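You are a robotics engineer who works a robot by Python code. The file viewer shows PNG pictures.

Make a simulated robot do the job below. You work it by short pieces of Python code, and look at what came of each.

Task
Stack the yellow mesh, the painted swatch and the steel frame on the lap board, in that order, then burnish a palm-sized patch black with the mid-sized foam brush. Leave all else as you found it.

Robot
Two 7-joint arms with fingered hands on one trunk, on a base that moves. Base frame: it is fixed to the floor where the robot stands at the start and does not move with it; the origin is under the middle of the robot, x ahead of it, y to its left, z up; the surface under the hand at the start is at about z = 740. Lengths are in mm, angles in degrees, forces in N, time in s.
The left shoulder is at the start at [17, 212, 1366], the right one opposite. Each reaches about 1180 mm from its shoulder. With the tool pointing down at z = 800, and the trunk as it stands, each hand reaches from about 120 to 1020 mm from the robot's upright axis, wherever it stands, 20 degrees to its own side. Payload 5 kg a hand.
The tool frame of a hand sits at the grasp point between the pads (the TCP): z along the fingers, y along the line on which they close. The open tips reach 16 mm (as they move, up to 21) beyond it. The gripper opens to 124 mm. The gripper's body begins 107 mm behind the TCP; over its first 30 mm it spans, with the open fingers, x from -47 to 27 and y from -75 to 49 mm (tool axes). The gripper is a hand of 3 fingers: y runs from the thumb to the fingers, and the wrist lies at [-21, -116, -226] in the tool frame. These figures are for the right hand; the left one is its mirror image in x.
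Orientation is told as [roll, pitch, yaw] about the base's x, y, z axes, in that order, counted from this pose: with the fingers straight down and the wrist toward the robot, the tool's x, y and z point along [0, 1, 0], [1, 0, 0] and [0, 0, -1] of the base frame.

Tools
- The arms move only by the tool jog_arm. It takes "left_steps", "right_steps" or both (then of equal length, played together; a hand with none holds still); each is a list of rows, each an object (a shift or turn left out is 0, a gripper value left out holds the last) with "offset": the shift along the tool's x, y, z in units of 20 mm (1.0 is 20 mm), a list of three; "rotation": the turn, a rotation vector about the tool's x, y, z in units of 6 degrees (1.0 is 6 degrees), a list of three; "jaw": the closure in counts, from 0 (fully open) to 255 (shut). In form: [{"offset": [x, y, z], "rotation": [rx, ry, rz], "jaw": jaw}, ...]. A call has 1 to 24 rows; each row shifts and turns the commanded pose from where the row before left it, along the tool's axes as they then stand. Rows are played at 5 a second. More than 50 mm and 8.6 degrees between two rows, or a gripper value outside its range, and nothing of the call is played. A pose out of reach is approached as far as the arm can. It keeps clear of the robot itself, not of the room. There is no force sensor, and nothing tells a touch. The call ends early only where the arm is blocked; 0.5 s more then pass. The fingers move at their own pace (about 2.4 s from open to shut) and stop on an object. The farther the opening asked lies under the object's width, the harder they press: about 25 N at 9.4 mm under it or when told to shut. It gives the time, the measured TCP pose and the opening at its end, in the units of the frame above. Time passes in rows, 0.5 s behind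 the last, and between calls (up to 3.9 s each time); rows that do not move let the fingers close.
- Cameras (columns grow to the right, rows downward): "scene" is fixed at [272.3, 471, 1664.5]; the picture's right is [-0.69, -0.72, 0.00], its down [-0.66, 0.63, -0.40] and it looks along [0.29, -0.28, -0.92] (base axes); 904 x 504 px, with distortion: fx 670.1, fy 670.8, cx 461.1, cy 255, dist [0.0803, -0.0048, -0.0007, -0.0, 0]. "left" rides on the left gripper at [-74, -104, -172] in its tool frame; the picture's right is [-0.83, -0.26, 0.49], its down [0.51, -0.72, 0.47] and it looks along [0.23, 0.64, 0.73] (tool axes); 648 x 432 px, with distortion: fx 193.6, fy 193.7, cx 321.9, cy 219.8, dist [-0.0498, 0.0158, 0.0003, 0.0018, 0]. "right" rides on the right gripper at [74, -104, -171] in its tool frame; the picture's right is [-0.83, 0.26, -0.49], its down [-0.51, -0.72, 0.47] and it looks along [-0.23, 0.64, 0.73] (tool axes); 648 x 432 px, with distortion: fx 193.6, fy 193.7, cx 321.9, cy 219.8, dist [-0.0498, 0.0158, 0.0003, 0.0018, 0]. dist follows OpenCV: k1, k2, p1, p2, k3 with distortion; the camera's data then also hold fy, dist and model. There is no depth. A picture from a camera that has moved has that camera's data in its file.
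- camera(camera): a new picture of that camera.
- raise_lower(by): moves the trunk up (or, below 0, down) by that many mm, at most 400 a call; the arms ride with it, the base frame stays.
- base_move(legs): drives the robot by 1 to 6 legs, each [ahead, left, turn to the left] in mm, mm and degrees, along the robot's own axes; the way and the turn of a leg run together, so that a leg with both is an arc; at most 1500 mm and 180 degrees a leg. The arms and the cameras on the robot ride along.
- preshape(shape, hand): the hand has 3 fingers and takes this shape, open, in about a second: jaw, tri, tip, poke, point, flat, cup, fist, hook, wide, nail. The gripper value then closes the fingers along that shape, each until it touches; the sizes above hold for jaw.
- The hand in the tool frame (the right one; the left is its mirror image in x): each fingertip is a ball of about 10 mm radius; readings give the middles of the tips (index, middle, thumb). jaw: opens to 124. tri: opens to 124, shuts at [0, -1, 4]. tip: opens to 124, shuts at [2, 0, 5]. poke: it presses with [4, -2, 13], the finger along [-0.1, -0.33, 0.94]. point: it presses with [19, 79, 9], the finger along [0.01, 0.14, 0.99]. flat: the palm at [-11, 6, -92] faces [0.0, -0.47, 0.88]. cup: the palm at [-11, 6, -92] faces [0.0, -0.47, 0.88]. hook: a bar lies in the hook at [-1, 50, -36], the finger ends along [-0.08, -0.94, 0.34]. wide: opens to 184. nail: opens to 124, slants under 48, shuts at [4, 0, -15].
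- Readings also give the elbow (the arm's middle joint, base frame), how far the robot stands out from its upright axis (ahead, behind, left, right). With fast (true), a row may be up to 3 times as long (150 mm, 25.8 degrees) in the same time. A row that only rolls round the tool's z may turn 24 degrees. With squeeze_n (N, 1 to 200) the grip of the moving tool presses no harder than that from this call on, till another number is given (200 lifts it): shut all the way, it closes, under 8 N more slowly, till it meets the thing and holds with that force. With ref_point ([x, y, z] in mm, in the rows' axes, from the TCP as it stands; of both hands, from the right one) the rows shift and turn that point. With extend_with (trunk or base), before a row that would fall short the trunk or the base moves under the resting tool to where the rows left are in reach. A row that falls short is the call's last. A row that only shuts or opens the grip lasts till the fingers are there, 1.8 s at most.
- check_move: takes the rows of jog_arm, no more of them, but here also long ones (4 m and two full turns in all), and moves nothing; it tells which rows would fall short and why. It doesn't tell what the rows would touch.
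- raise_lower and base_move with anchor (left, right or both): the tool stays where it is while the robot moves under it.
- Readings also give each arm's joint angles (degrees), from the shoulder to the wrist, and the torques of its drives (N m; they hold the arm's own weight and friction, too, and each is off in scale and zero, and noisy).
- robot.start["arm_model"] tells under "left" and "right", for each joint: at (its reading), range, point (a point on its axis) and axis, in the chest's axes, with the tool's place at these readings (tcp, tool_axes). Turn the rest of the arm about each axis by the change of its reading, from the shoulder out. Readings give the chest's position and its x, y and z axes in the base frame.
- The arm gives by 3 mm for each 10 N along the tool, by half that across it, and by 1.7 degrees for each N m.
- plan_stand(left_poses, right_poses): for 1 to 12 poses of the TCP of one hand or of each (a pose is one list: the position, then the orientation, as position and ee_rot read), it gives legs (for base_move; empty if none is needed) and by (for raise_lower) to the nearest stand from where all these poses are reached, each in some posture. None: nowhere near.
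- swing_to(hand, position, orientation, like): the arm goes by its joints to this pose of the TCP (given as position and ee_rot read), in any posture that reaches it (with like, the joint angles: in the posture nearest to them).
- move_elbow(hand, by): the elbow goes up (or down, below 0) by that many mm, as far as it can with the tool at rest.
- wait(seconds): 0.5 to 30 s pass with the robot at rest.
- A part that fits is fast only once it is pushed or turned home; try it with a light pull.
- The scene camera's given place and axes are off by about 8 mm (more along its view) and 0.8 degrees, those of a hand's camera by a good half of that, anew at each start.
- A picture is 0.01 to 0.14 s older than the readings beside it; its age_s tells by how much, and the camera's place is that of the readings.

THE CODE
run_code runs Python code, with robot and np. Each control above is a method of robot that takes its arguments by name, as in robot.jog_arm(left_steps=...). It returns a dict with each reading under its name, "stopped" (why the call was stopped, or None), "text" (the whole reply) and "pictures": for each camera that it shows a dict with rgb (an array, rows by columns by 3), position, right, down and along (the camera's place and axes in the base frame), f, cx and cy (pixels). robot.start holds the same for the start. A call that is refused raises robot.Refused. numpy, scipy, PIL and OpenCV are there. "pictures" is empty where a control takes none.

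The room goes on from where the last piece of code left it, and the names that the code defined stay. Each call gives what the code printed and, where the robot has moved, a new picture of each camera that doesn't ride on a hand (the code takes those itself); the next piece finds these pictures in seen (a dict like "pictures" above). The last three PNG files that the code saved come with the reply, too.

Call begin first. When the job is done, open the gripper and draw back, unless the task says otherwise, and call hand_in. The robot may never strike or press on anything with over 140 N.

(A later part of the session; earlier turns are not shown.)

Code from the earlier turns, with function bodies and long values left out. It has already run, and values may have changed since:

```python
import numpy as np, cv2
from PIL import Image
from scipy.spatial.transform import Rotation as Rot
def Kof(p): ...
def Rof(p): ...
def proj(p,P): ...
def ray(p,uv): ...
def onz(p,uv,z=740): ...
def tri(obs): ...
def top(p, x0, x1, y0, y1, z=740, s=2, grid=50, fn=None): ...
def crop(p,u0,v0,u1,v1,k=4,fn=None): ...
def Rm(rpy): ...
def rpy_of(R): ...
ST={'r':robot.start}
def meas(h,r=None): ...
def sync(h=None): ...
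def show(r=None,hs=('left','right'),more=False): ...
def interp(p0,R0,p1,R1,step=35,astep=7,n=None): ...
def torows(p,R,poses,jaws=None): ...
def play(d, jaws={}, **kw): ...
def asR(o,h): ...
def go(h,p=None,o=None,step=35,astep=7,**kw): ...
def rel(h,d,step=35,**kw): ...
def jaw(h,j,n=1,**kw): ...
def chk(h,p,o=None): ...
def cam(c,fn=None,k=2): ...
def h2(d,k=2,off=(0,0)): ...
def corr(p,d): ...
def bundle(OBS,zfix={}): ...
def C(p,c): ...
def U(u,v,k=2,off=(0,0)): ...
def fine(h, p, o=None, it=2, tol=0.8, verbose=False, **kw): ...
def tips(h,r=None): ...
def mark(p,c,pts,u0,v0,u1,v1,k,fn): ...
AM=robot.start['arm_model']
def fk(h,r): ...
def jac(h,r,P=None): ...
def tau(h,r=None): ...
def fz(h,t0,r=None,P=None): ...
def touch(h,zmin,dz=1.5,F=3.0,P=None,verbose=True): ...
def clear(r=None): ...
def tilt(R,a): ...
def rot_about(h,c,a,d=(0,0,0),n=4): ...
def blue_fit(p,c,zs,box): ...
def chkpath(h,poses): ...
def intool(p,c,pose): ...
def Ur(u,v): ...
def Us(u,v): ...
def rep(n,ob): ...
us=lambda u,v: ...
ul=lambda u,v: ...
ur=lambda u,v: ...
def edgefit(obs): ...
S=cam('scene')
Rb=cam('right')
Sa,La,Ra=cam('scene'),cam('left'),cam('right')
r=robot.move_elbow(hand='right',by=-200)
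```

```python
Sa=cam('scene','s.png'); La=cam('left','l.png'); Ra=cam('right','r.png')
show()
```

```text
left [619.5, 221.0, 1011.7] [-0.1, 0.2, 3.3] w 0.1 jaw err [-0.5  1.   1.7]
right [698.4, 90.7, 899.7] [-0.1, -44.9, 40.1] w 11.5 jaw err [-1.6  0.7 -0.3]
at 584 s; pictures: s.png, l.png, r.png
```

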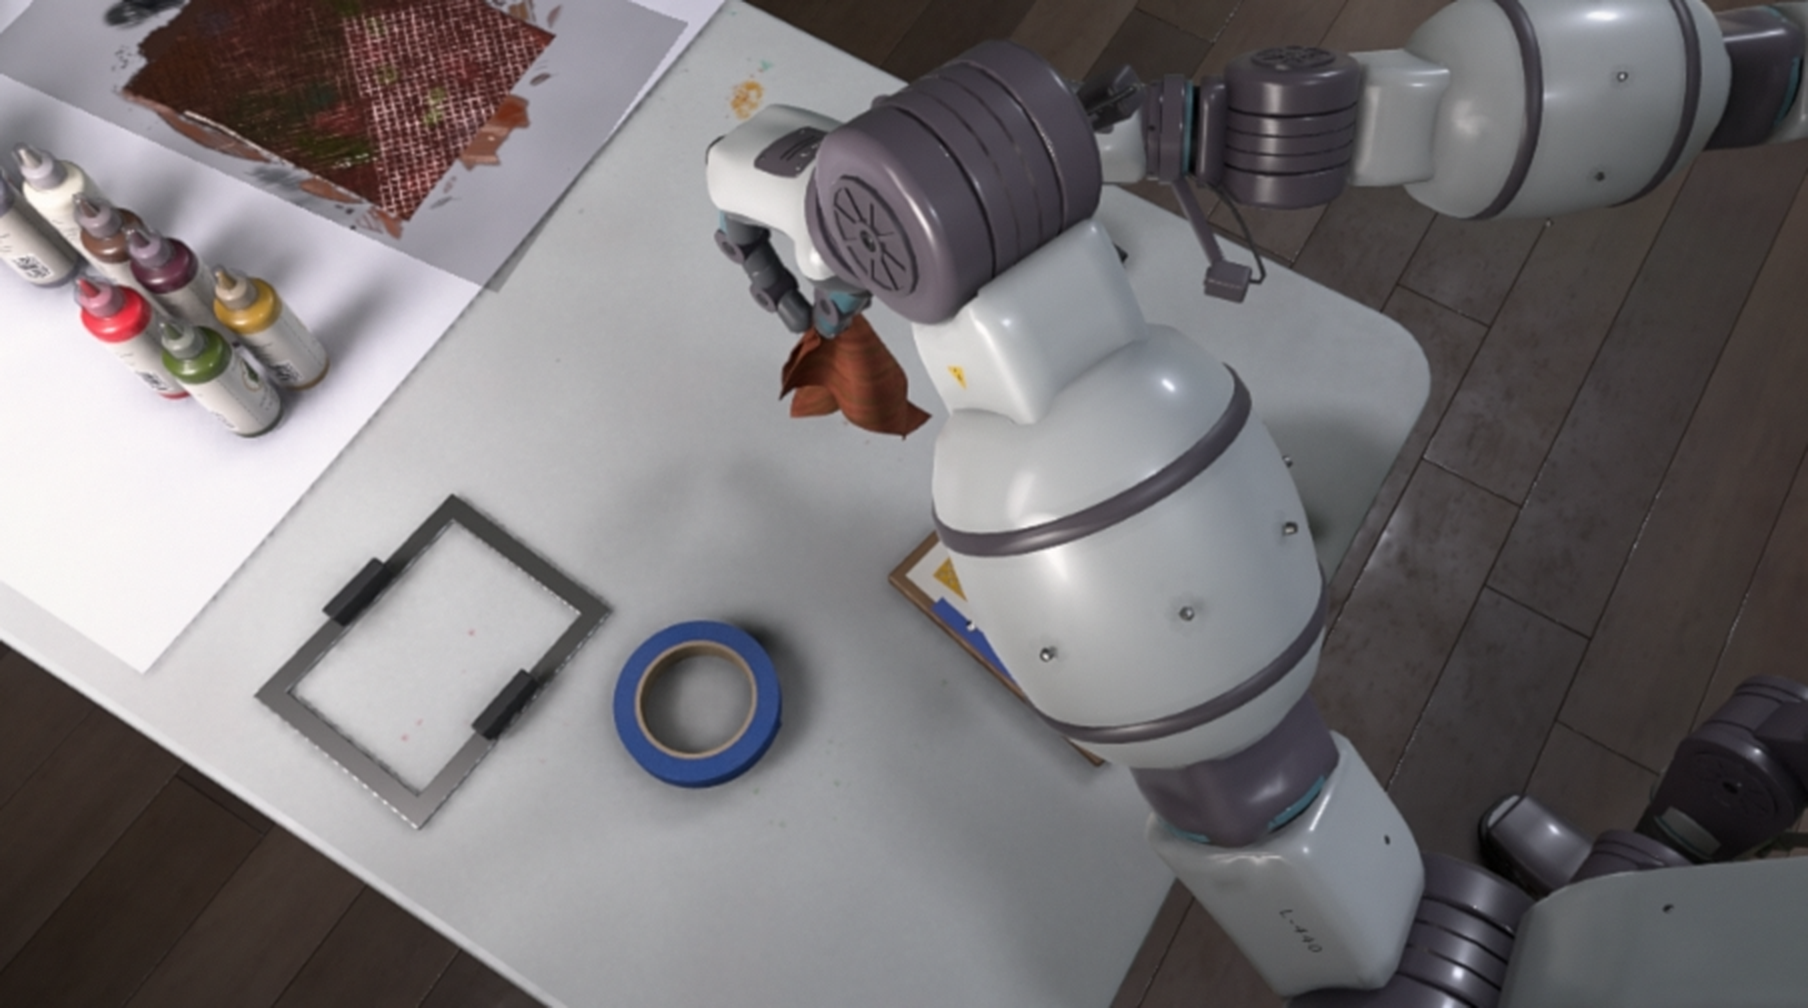

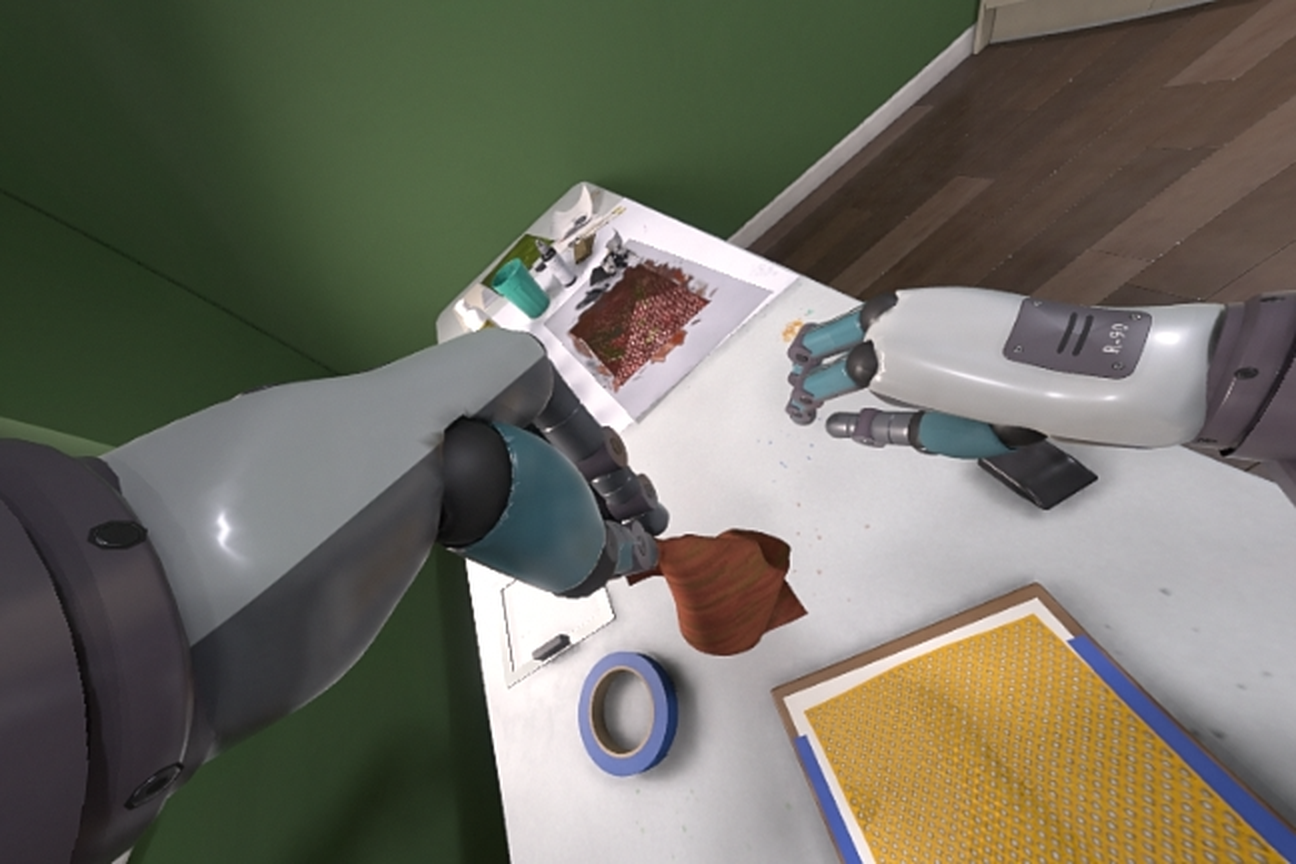

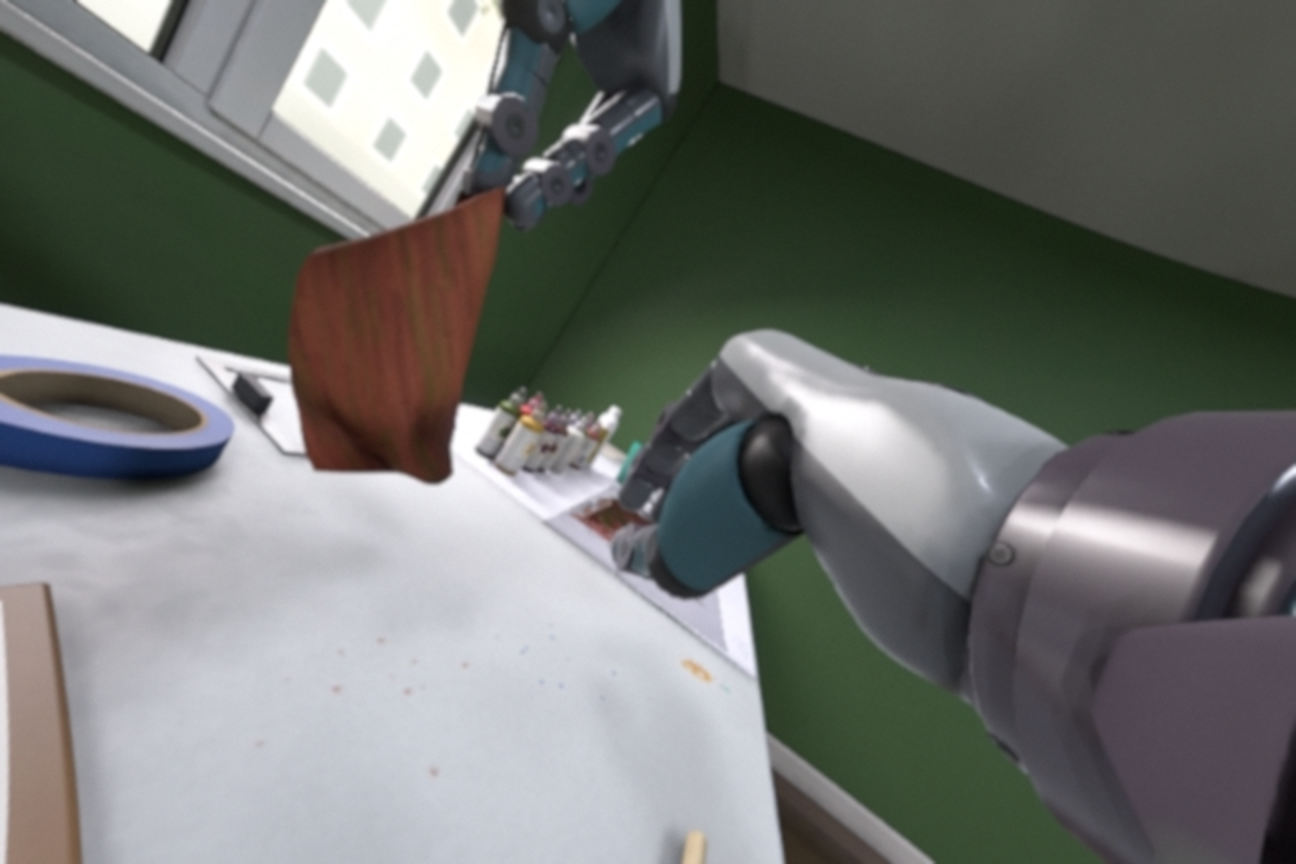

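```python
crop(Sa,370,130,490,240,8,'s.png'); crop(La,300,240,420,340,8,'l.png'); crop(Ra,120,70,290,260,5,'r.png')
print(np.round(C(Sa,'scene')['position']),np.round(C(La,'left')['position']),np.round(C(Ra,'right')['position']))
show(more=True)
```

```text
[ 285.  466. 1654.] [ 526.  140. 1182.] [499.  14. 953.]
left [619.5, 221.0, 1011.7] [-0.1, 0.2, 3.3] w 0.1 jaw err [-0.5  1.   1.7]
   q [34.3, 26.2, 3.0, 109.5, 24.1, -94.3, 8.5] tau [26.83, 15.68, 5.34, 10.99, -0.18, 1.09, 0.11] elb [149.1, 266.3, 971.6] tips [[-9.5, 1.9, 5.2], [14.1, 3.1, 4.9], [3.5, -11.4, 4.0]]
right [698.4, 90.7, 899.7] [-0.1, -44.9, 40.1] w 11.5 jaw err [-1.6  0.7 -0.3]
   q [49.3, 11.0, -60.6, 81.2, 163.3, 17.8, -125.8] tau [43.33, -11.8, 9.87, 13.0, -0.46, -1.5, -0.29] elb [254.0, -428.3, 989.2] tips [[7.6, 14.1, 4.8], [-15.2, 15.1, 5.5], [0.2, -15.6, 2.5]]
at 584 s; pictures: s.png, l.png, r.png
```

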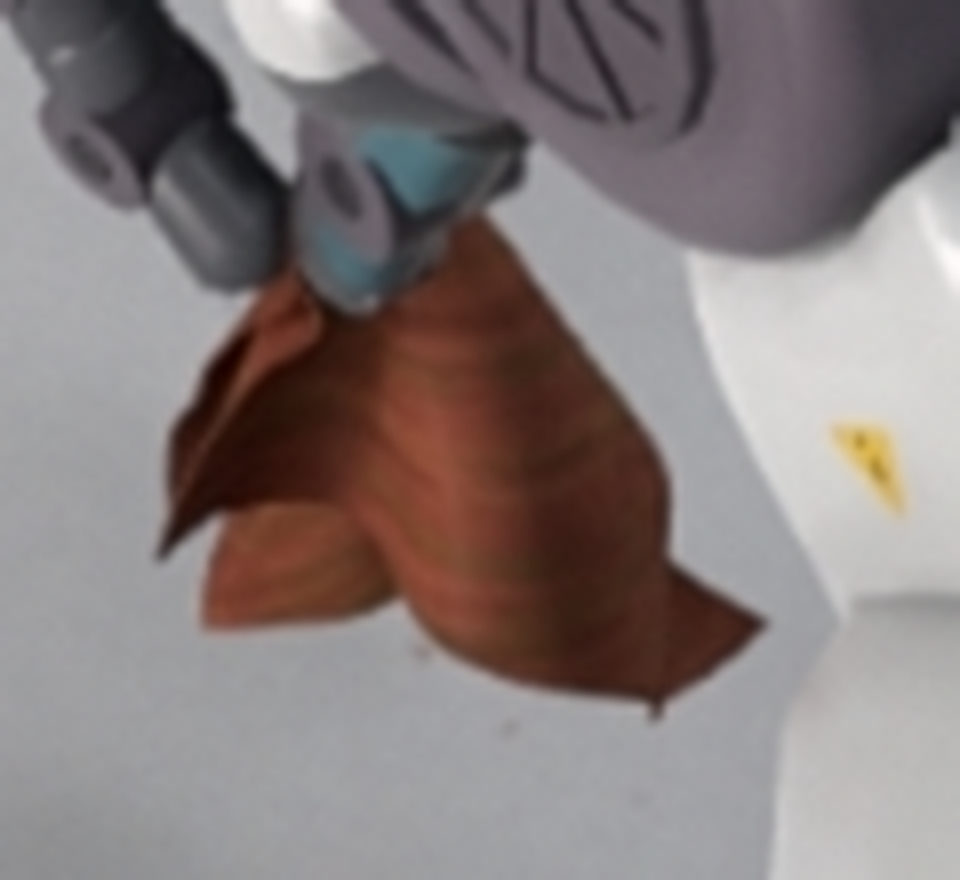

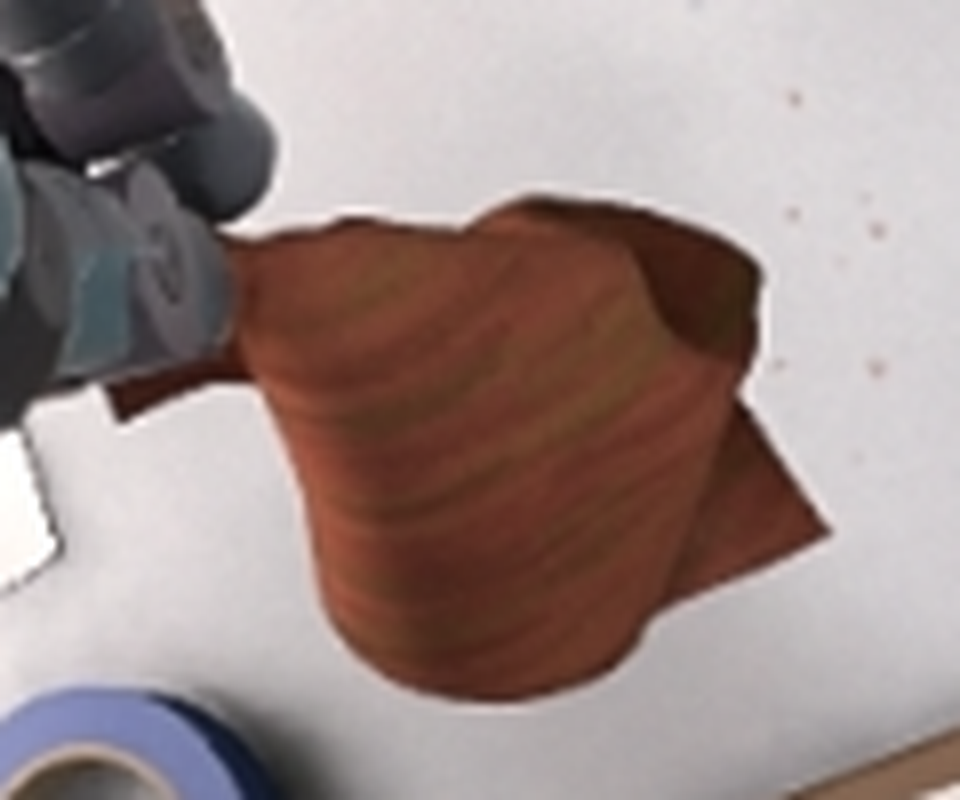

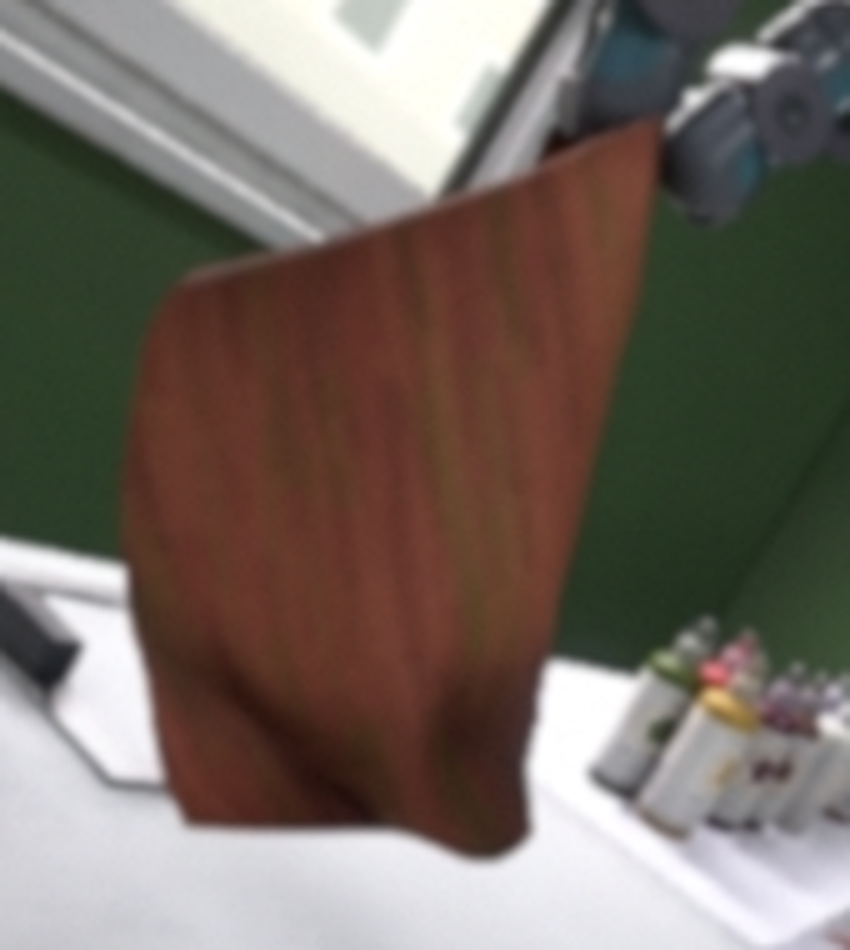

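```python
us=lambda u,v:U(u,v,8,(370,130)); ul=lambda u,v:U(u,v,8,(300,240)); ur=lambda u,v:U(u,v,5,(120,70))
cs,cl,cr=C(Sa,'scene'),C(La,'left'),C(Ra,'right')
NR,e=tri([(cs,us(768,622)),(cl,ul(832,532)),(cr,ur(187,825))]); print(NR,e)
print(tri([(cs,us(768,622)),(cl,ul(832,532))]))
def planeof(c,a,b):
    n=np.cross(ray(c,a)[0],ray(c,b)[0]); return n/np.linalg.norm(n)
def edge3(obs):
    N=np.array([planeof(*o) for o in obs]); w,v=np.linalg.eigh(N.T@N); return v[:,0],w
# bottom edge
print('bottom',edge3([(cs,us(768,622),us(672,567)),(cl,ul(832,532),ul(742,402)),(cr,ur(187,825),ur(380,827))]))
print('side',edge3([(cs,us(768,622),us(665,700)),(cl,ul(832,532),ul(665,612)),(cr,ur(187,825),ur(150,700))]))
print('FL',tri([(cs,us(160,558)),(cl,ul(120,422))]))
```

```text
[580.89 172.88 862.51] [array([-0.2,  0.1]), array([0.3, 0.6]), array([1.4, 0.1])]
(array([581.36, 172.69, 862.36]), [array([-0.3, -0.1]), array([0.3, 0.3])])
bottom (array([ 0.98,  0.21, -0.01]), array([0.  , 0.85, 2.15]))
side (array([-0.15,  0.88,  0.46]), array([0.  , 0.09, 2.91]))
FL (array([618.28, 263.19, 951.57]), [array([-0.4, -0.4]), array([0.2, 0.4])])
at 584 s; pictures: none, as the robot has not moved
```

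```python
am=robot.start['arm_model']
print(am['right'].keys() if isinstance(am['right'],dict) else type(am['right']))
try:
    for h in ['left','right']:
        print(h,[j['range'] for j in am[h]['joints']])
except Exception as e: print(e, am['right'])
for p,o in [((640,240,1110),[0,-10,3.5]),((640,240,1140),[0,-12,3.5]),((660,260,1140),[0,-15,3.5]),((660,260,1140),[0,-20,3.5])]:
    print(p,o,chk('left',p,o)[:150])
```

```text
dict_keys(['at', 'range', 'point', 'axis', 'slides', 'tcp', 'tool_axes'])
'joints' {'at': [33.12, 14.3, -42.26, 112.99, 0.74, -93.0, 44.22], 'range': [[-66.0, 170.0], [-23.0, 147.0], [-147.0, 147.0], [2.0, 144.0], [-164.0, 164.0], [-115.0, 115.0], [-172.0, 172.0]], 'point': [[20.0, -128.0, 0.0], [20.0, -211.7, 0.0], [96.0, -247.2, -116.5], [298.8, -306.5, -378.7], [389.5, -207.1, -322.6], [523.8, 2.0, -154.1], [564.2, 2.0, -191.4]], 'axis': [[0.0, -1.0, 0.0], [-0.8375, 0.0, -0.5464], [0.5295, -0.2471, -0.8116], [0.4634, -0.7171, 0.5206], [0.4474, 0.6964, 0.5611], [0.4733, -0.7167, 0.5122], [0.7344, -0.0001, -0.6787]], 'slides': [False, False, False, False, False, False, False], 'tcp': [677.9, 23.3, -355.4], 'tool_axes': [[0.0001, 1.0, -0.0001], [0.984, -0.0001, 0.1781], [0.1781, -0.0001, -0.984]]}
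(640, 240, 1110) [0, -10, 3.5] every row is in reach
left fingertips at the last pose, as now bent (base frame): [[644.0, 232.0, 1107.0], [643.0, 257.0, 1107.0], [630.0, 244.0, 1106
(640, 240, 1140) [0, -12, 3.5] every row is in reach
left fingertips at the last pose, as now bent (base frame): [[644.0, 232.0, 1137.0], [644.0, 257.0, 1137.0], [630.0, 244.0, 1135
(660, 260, 1140) [0, -15, 3.5] every row is in reach
left fingertips at the last pose, as now bent (base frame): [[664.0, 252.0, 1137.0], [664.0, 277.0, 1137.0], [651.0, 264.0, 1135
(660, 260, 1140) [0, -20, 3.5] every row is in reach
left fingertips at the last pose, as now bent (base frame): [[665.0, 252.0, 1137.0], [664.0, 277.0, 1138.0], [651.0, 264.0, 1134
at 584 s; pictures: scene
```

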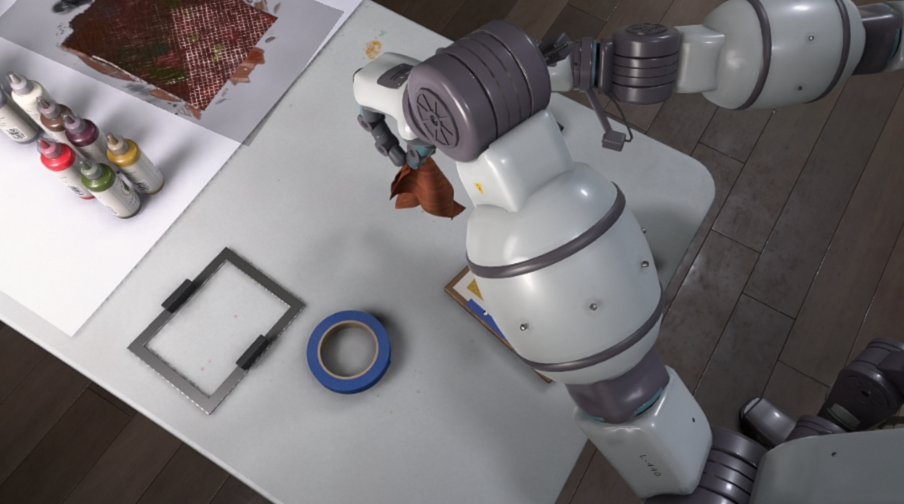

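```python
from scipy.optimize import least_squares
def FK(h,qd,r=None):
    r=r or ST['r']; m=AM[h]; q=np.radians(np.array(qd,float)-np.array(m['at']))
    R=np.eye(3);t=np.zeros(3);pt=[]
    for a,p,d in zip(m['axis'],m['point'],q):
        a=R@np.array(a);p=R@np.array(p)+t; pt.append(p)
        Q=Rot.from_rotvec(a/np.linalg.norm(a)*d).as_matrix(); R=Q@R; t=Q@(t-p)+p
    Cx=np.array(r['chest axes']).T; c=np.array(r['chest position'])
    return Cx@(R@np.array(m['tcp'])+t)+c, Cx@R@np.array(m['tool_axes']).T, np.array(pt)@Cx.T+c
def IK(h,p,o,q0,w=.02):
    R=asR(o,h); rg=np.array(AM[h]['range']); q0=np.clip(np.array(q0,float),rg[:,0]+.5,rg[:,1]-.5)
    def f(q):
        a,B,_=FK(h,q); return np.r_[a-np.array(p),200*Rot.from_matrix(R.T@B).as_rotvec(),w*(q-q0)]
    s=least_squares(f,q0,bounds=(rg[:,0],rg[:,1])); return s.x,np.linalg.norm(s.fun[:6]),FK(h,s.x)[2]
q=ST['r']['right_joint angles']; a,B,pt=FK('right',q); print(a,rpy_of(B),pt[3])
def frame_zy(z,y):
    z=np.array(z,float); z/=np.linalg.norm(z); y=np.array(y,float); y=y-z*(y@z); y/=np.linalg.norm(y); return np.c_[np.cross(y,z),y,z]
nrm=np.array([.1,-.45,.89]); hd=np.radians(38)
RG=frame_zy([np.cos(hd),np.sin(hd),0.05],nrm+np.array([0,0,.4])); print(rpy_of(RG),RG)
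for q0 in ([49,11,-61,81,163,18,-126],[49,11,-61,81,-17,-18,54],[30,20,-40,100,0,0,40]):
    for p in [(555,155,990),(612,202,992)]:
        q,e,pt=IK('right',p,RG,q0); print(np.round(q),round(e,1),np.round(pt[3]),np.round(pt[5]))
```

```text
[697.62  91.37 899.19] [ -0.14 -44.83  40.3 ] [ 253.11 -428.35  988.23]
[ 99.3  -72.   -60.85] [[-0.6   0.15  0.79]
 [ 0.74 -0.27  0.61]
 [ 0.3   0.95  0.05]]
[  12.  -21.  -25.   78.  164.  -41. -161.] 0.0 [ -13. -180.  917.] [373.  32. 862.]
[  22.  -23.  -24.   67.  164.  -41. -161.] 14.5 [  61. -167.  935.] [436.  59. 868.]
[ 14. -18. -28.  78.  -8.  40.  14.] 0.0 [  -2. -199.  910.] [373.  32. 862.]
[ 58.  -3. -94.  64. -91. -73. 153.] 0.0 [ 295. -311. 1026.] [430.  79. 864.]
[ 15. -16. -32.  78.  -1.  40.   9.] 0.0 [   8. -216.  905.] [373.  32. 862.]
[ 24. -21. -30.  64.   1.  43.   7.] 0.0 [  76. -179.  933.] [430.  79. 864.]
at 584 s; pictures: none, as the robot has not moved
```

```python
def family(h,p,o,n=40,seed=0):
    rg=np.array(AM[h]['range']); rs=np.random.RandomState(seed); out=[]
    for i in range(n):
        q0=rg[:,0]+rs.rand(7)*(rg[:,1]-rg[:,0]); q,e,pt=IK(h,p,o,q0,w=.002)
        if e<.5: out.append((q,pt[3]))
    out.sort(key=lambda t:t[1][2]); return out
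for q,el in family('right',(580,178,990),RG): print(np.round(q),np.round(el))
print(ST['r']['chest position'])
```

```text
[ 27.  -9. -47.  72.  30.  45. -10.] [  96. -266.  911.]
[ 22. -14. -38.  72.  13.  42.  -0.] [  61. -228.  911.]
[ 22. -14. -37.  72.  12.  42.   0.] [  59. -226.  911.]
[ 27.  -9. -48.  72.  32.  45. -11.] [  99. -269.  911.]
[ 29.  -8. -50.  72.  35.  46. -13.] [ 107. -276.  912.]
[ 32.  -5. -56.  72.  45.  49. -18.] [ 133. -296.  918.]
[ 32.  -5. -56.  72.  45.  49. -18.] [ 133. -296.  918.]
[ 17. -23. -24.  72. -14.  42.  16.] [  19. -166.  926.]
[ 17. -23. -24.  72. -14.  42.  16.] [  19. -166.  926.]
[  46.    1.  -78.   72. -108.  -63.  152.] [ 227. -341.  964.]
[  48.    1.  -81.   72. -104.  -65.  151.] [ 238. -344.  973.]
[ 56.   2. -93.  72.  87.  74. -30.] [ 283. -347. 1010.]
[ 60.   1. -99.  72. -87. -78. 150.] [ 304. -344. 1031.]
[ 60.   1. -99.  72.  93.  78. -30.] [ 306. -343. 1033.]
[  62.    1. -102.   72.  -84.  -80.  150.] [ 314. -341. 1042.]
[  62.    1. -102.   72.  -84.  -80.  150.] [ 315. -341. 1044.]
[  68.   -1. -111.   72.  104.   87.  -29.] [ 341. -328. 1077.]
[-66.1, -155.1, 1361.5]
at 584 s; pictures: none, as the robot has not moved
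```

```python
sync()
t=chkpath('right',[((600,60,960),[0,-55,40]),((530,90,985),RG),((545,135,988),RG)]); print(t[:200])
if t.startswith('every'):
    go('left',(640,240,1140),[0,0,3.5],step=12)
    go('right',(600,60,960),[0,-55,40],step=25); go('right',(530,90,985),RG,step=25)
    jaw('right',170,2)
    robot.wait(seconds=2)
    show(more=True); clear()
    Sa=cam('scene','s.png'); La=cam('left','l.png'); Ra=cam('right','r.png')
```

```text
every row is in reach
right fingertips at the last pose, as now bent (base frame): [[548.0, 139.0, 1005.0], [562.0, 122.0, 999.0], [546.0, 140.0, 974.0]]
left [640.6, 239.5, 1140.5] [0.3, -0.2, 3.7] w 0.1 jaw err [ 0.6 -0.5  0.5]
   q [47.7, 28.9, 2.1, 107.6, 27.4, -105.0, 9.1] tau [31.16, 15.35, 5.21, 8.82, -0.23, 1.06, 0.08] elb [226.5, 287.4, 1038.8] tips [[-9.5, 1.9, 5.2], [14.1, 3.1, 4.9], [3.5, -11.4, 4.0]]
right [530.8, 88.9, 985.4] [100.1, -72.1, -61.8] w 40.3 jaw err [ 0.8 -1.1  0.4]
   q [35.3, 10.7, -69.3, 86.2, 63.2, 56.9, -28.2] tau [30.35, -13.03, 7.89, 13.57, -1.12, 0.62, -0.3] elb [150.9, -424.2, 924.8] tips [[7.8, 29.6, 4.9], [-15.4, 30.6, 4.8], [0.0, -30.2, 3.1]]
left elbow [ 226.5  287.4 1038.8]  right elbow [ 150.9 -424.2  924.8]
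at 594 s; pictures: scene, s.png, l.png, r.png
```

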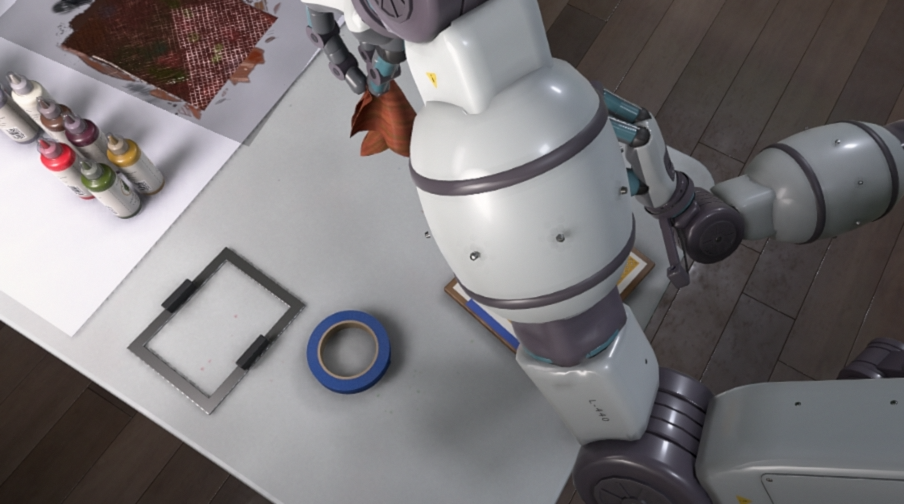

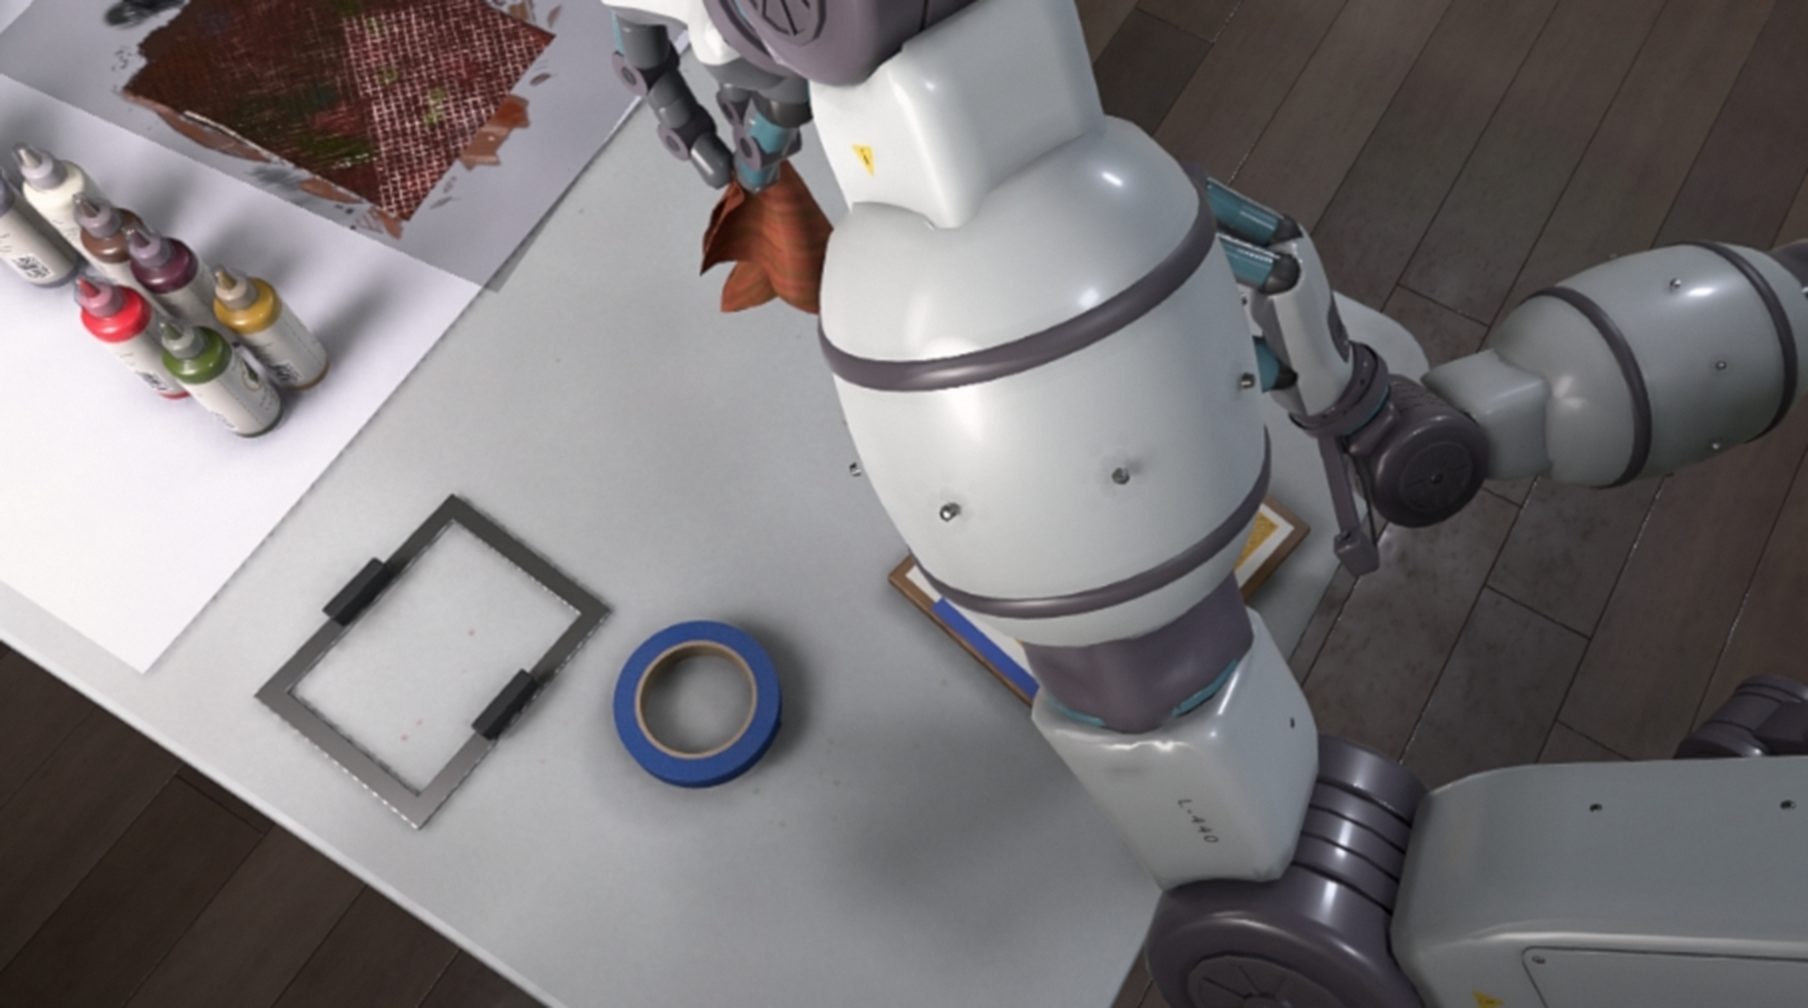

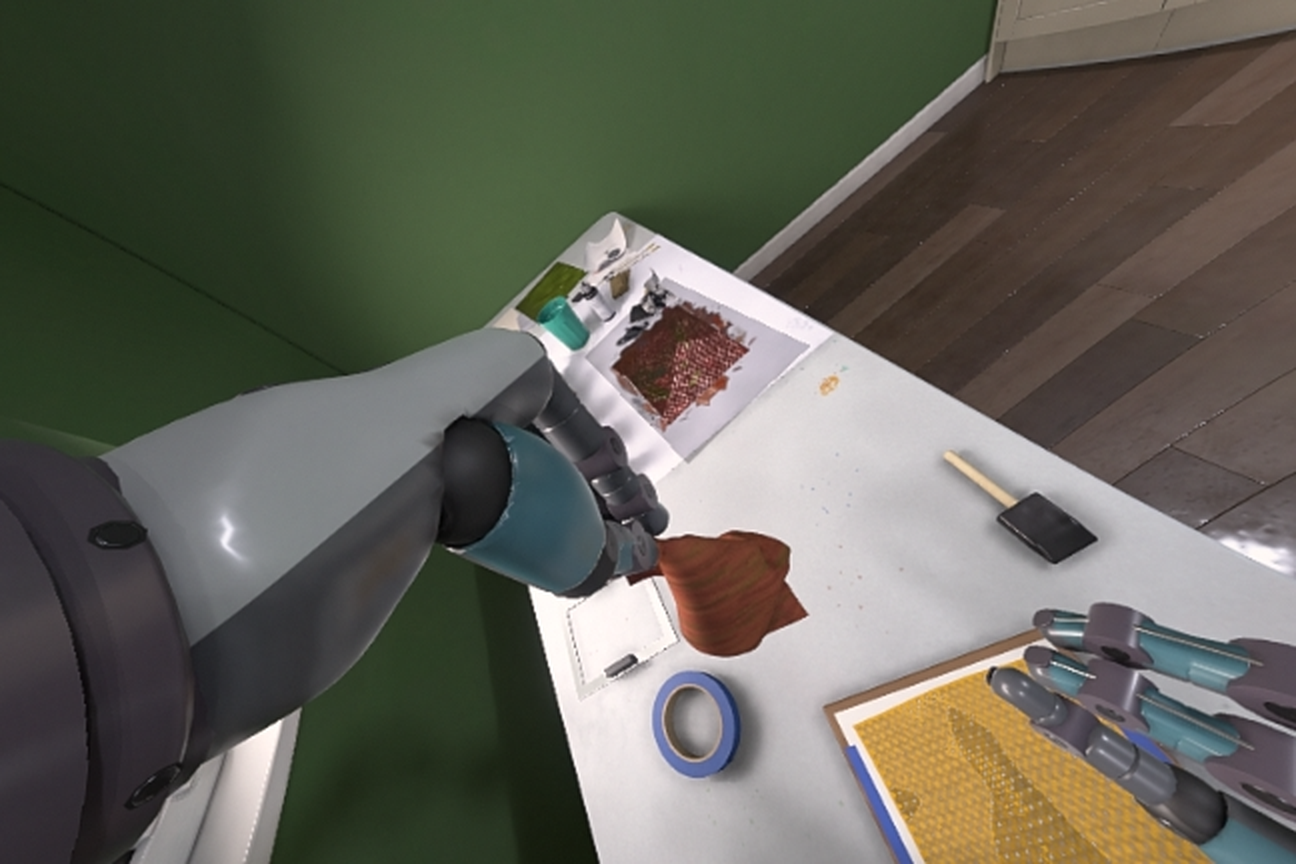

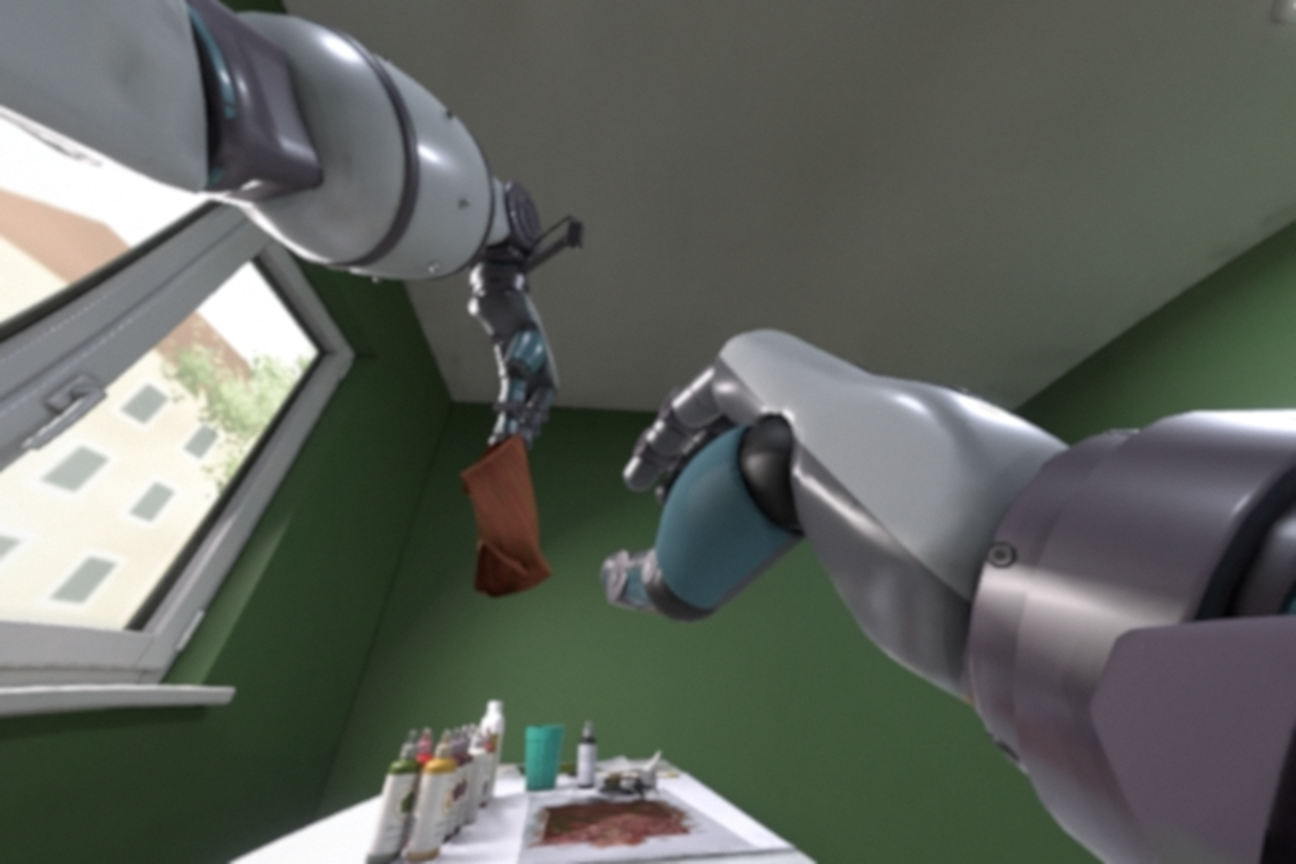

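```python
NR2=NR+np.array([21.1,18.5,128.8]); print(proj(C(La,'left'),NR2)*2, proj(C(Ra,'right'),NR2)*2)
uu=np.array([.98,.21,-.01]); vv=np.array([-.15,.88,.46])
PP=NR2+13*uu+14*vv; print(PP)
jaw('right',185,1)
go('right',PP-45*RG[:,2],RG,step=20); fine('right',PP-22*RG[:,2],RG,step=10)
show()
La=cam('left'); Ra=cam('right')
crop(La,320,240,500,380,6,'l.png'); crop(Ra,220,180,400,340,6,'r.png')
```

```text
[[808.55 614.43]] [[520.91 560.69]]
[612.63 206.43 997.62]
left [640.5, 239.3, 1140.4] [0.3, -0.2, 3.7] w 0.1 jaw err [ 0.5 -0.7  0.4]
right [595.5, 192.6, 996.6] [98.6, -71.6, -60.0] w 35.1 jaw err [ 0.2 -0.3  0.1]
at 599 s; pictures: scene, l.png, r.png
```

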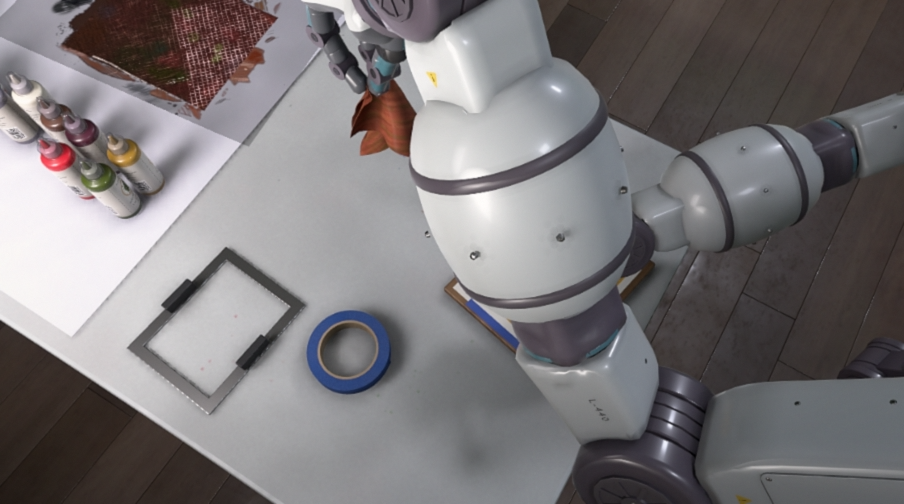

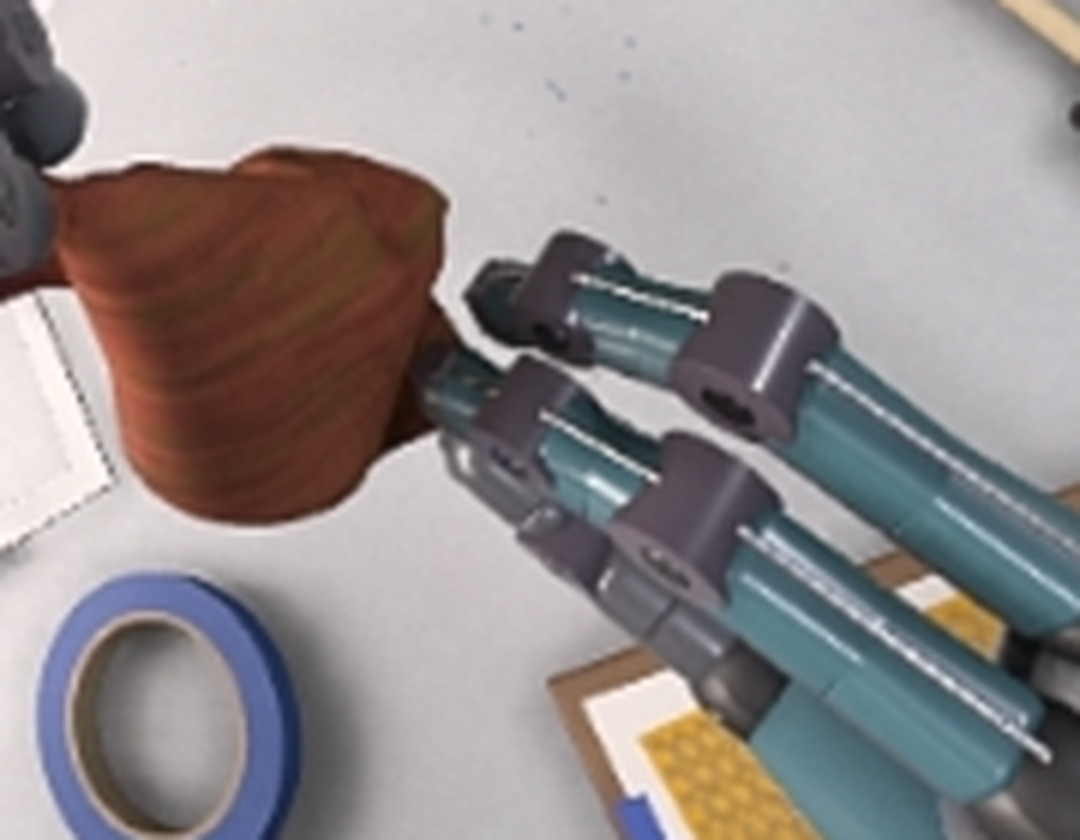

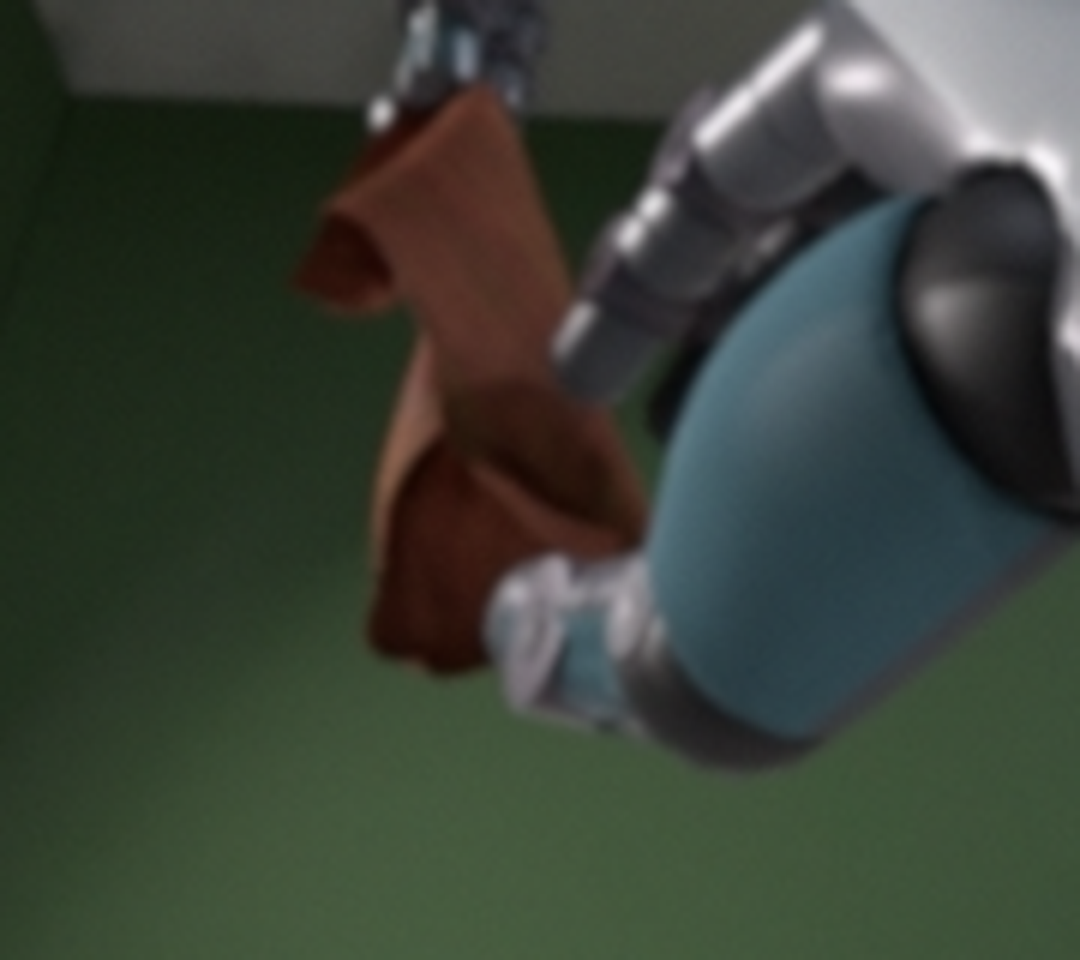

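```python
jaw('right',210,2)
go('right',PP,RG,step=6)
La0=cam('left'); Ra0=cam('right')
jaw('right',255,3,squeeze_n=15)
show(more=True)
La=cam('left'); Ra=cam('right')
a=np.hstack([np.array(crop(p,320,240,470,380,4)) for p in (La0,La)]); b=np.hstack([np.array(crop(p,230,180,380,320,4)) for p in (Ra0,Ra)])
Image.fromarray(np.vstack([a,b])).save('l.png')
```

```text
left [640.6, 239.6, 1140.5] [0.3, -0.2, 3.7] w 0.1 jaw err [ 0.6 -0.4  0.5]
   q [47.7, 28.9, 2.1, 107.6, 27.5, -105.0, 9.1] tau [31.15, 14.79, 5.19, 8.91, -0.23, 1.11, 0.06] elb [230.1, 287.9, 1040.2] tips [[-9.5, 1.9, 5.2], [14.1, 3.1, 4.9], [3.5, -11.4, 4.0]]
right [612.5, 207.5, 997.6] [98.8, -71.8, -60.1] w 0.2 jaw err [-0.1  1.1 -0. ]
   q [50.5, -3.3, -80.1, 64.4, 75.6, 64.1, -26.1] tau [39.58, -22.06, 8.98, 11.87, -1.19, 0.84, -0.32] elb [251.7, -305.0, 991.0] tips [[8.9, 7.1, 6.2], [-15.1, 2.6, 5.3], [-0.3, -11.7, 4.2]]
at 604 s; pictures: scene, l.png
```

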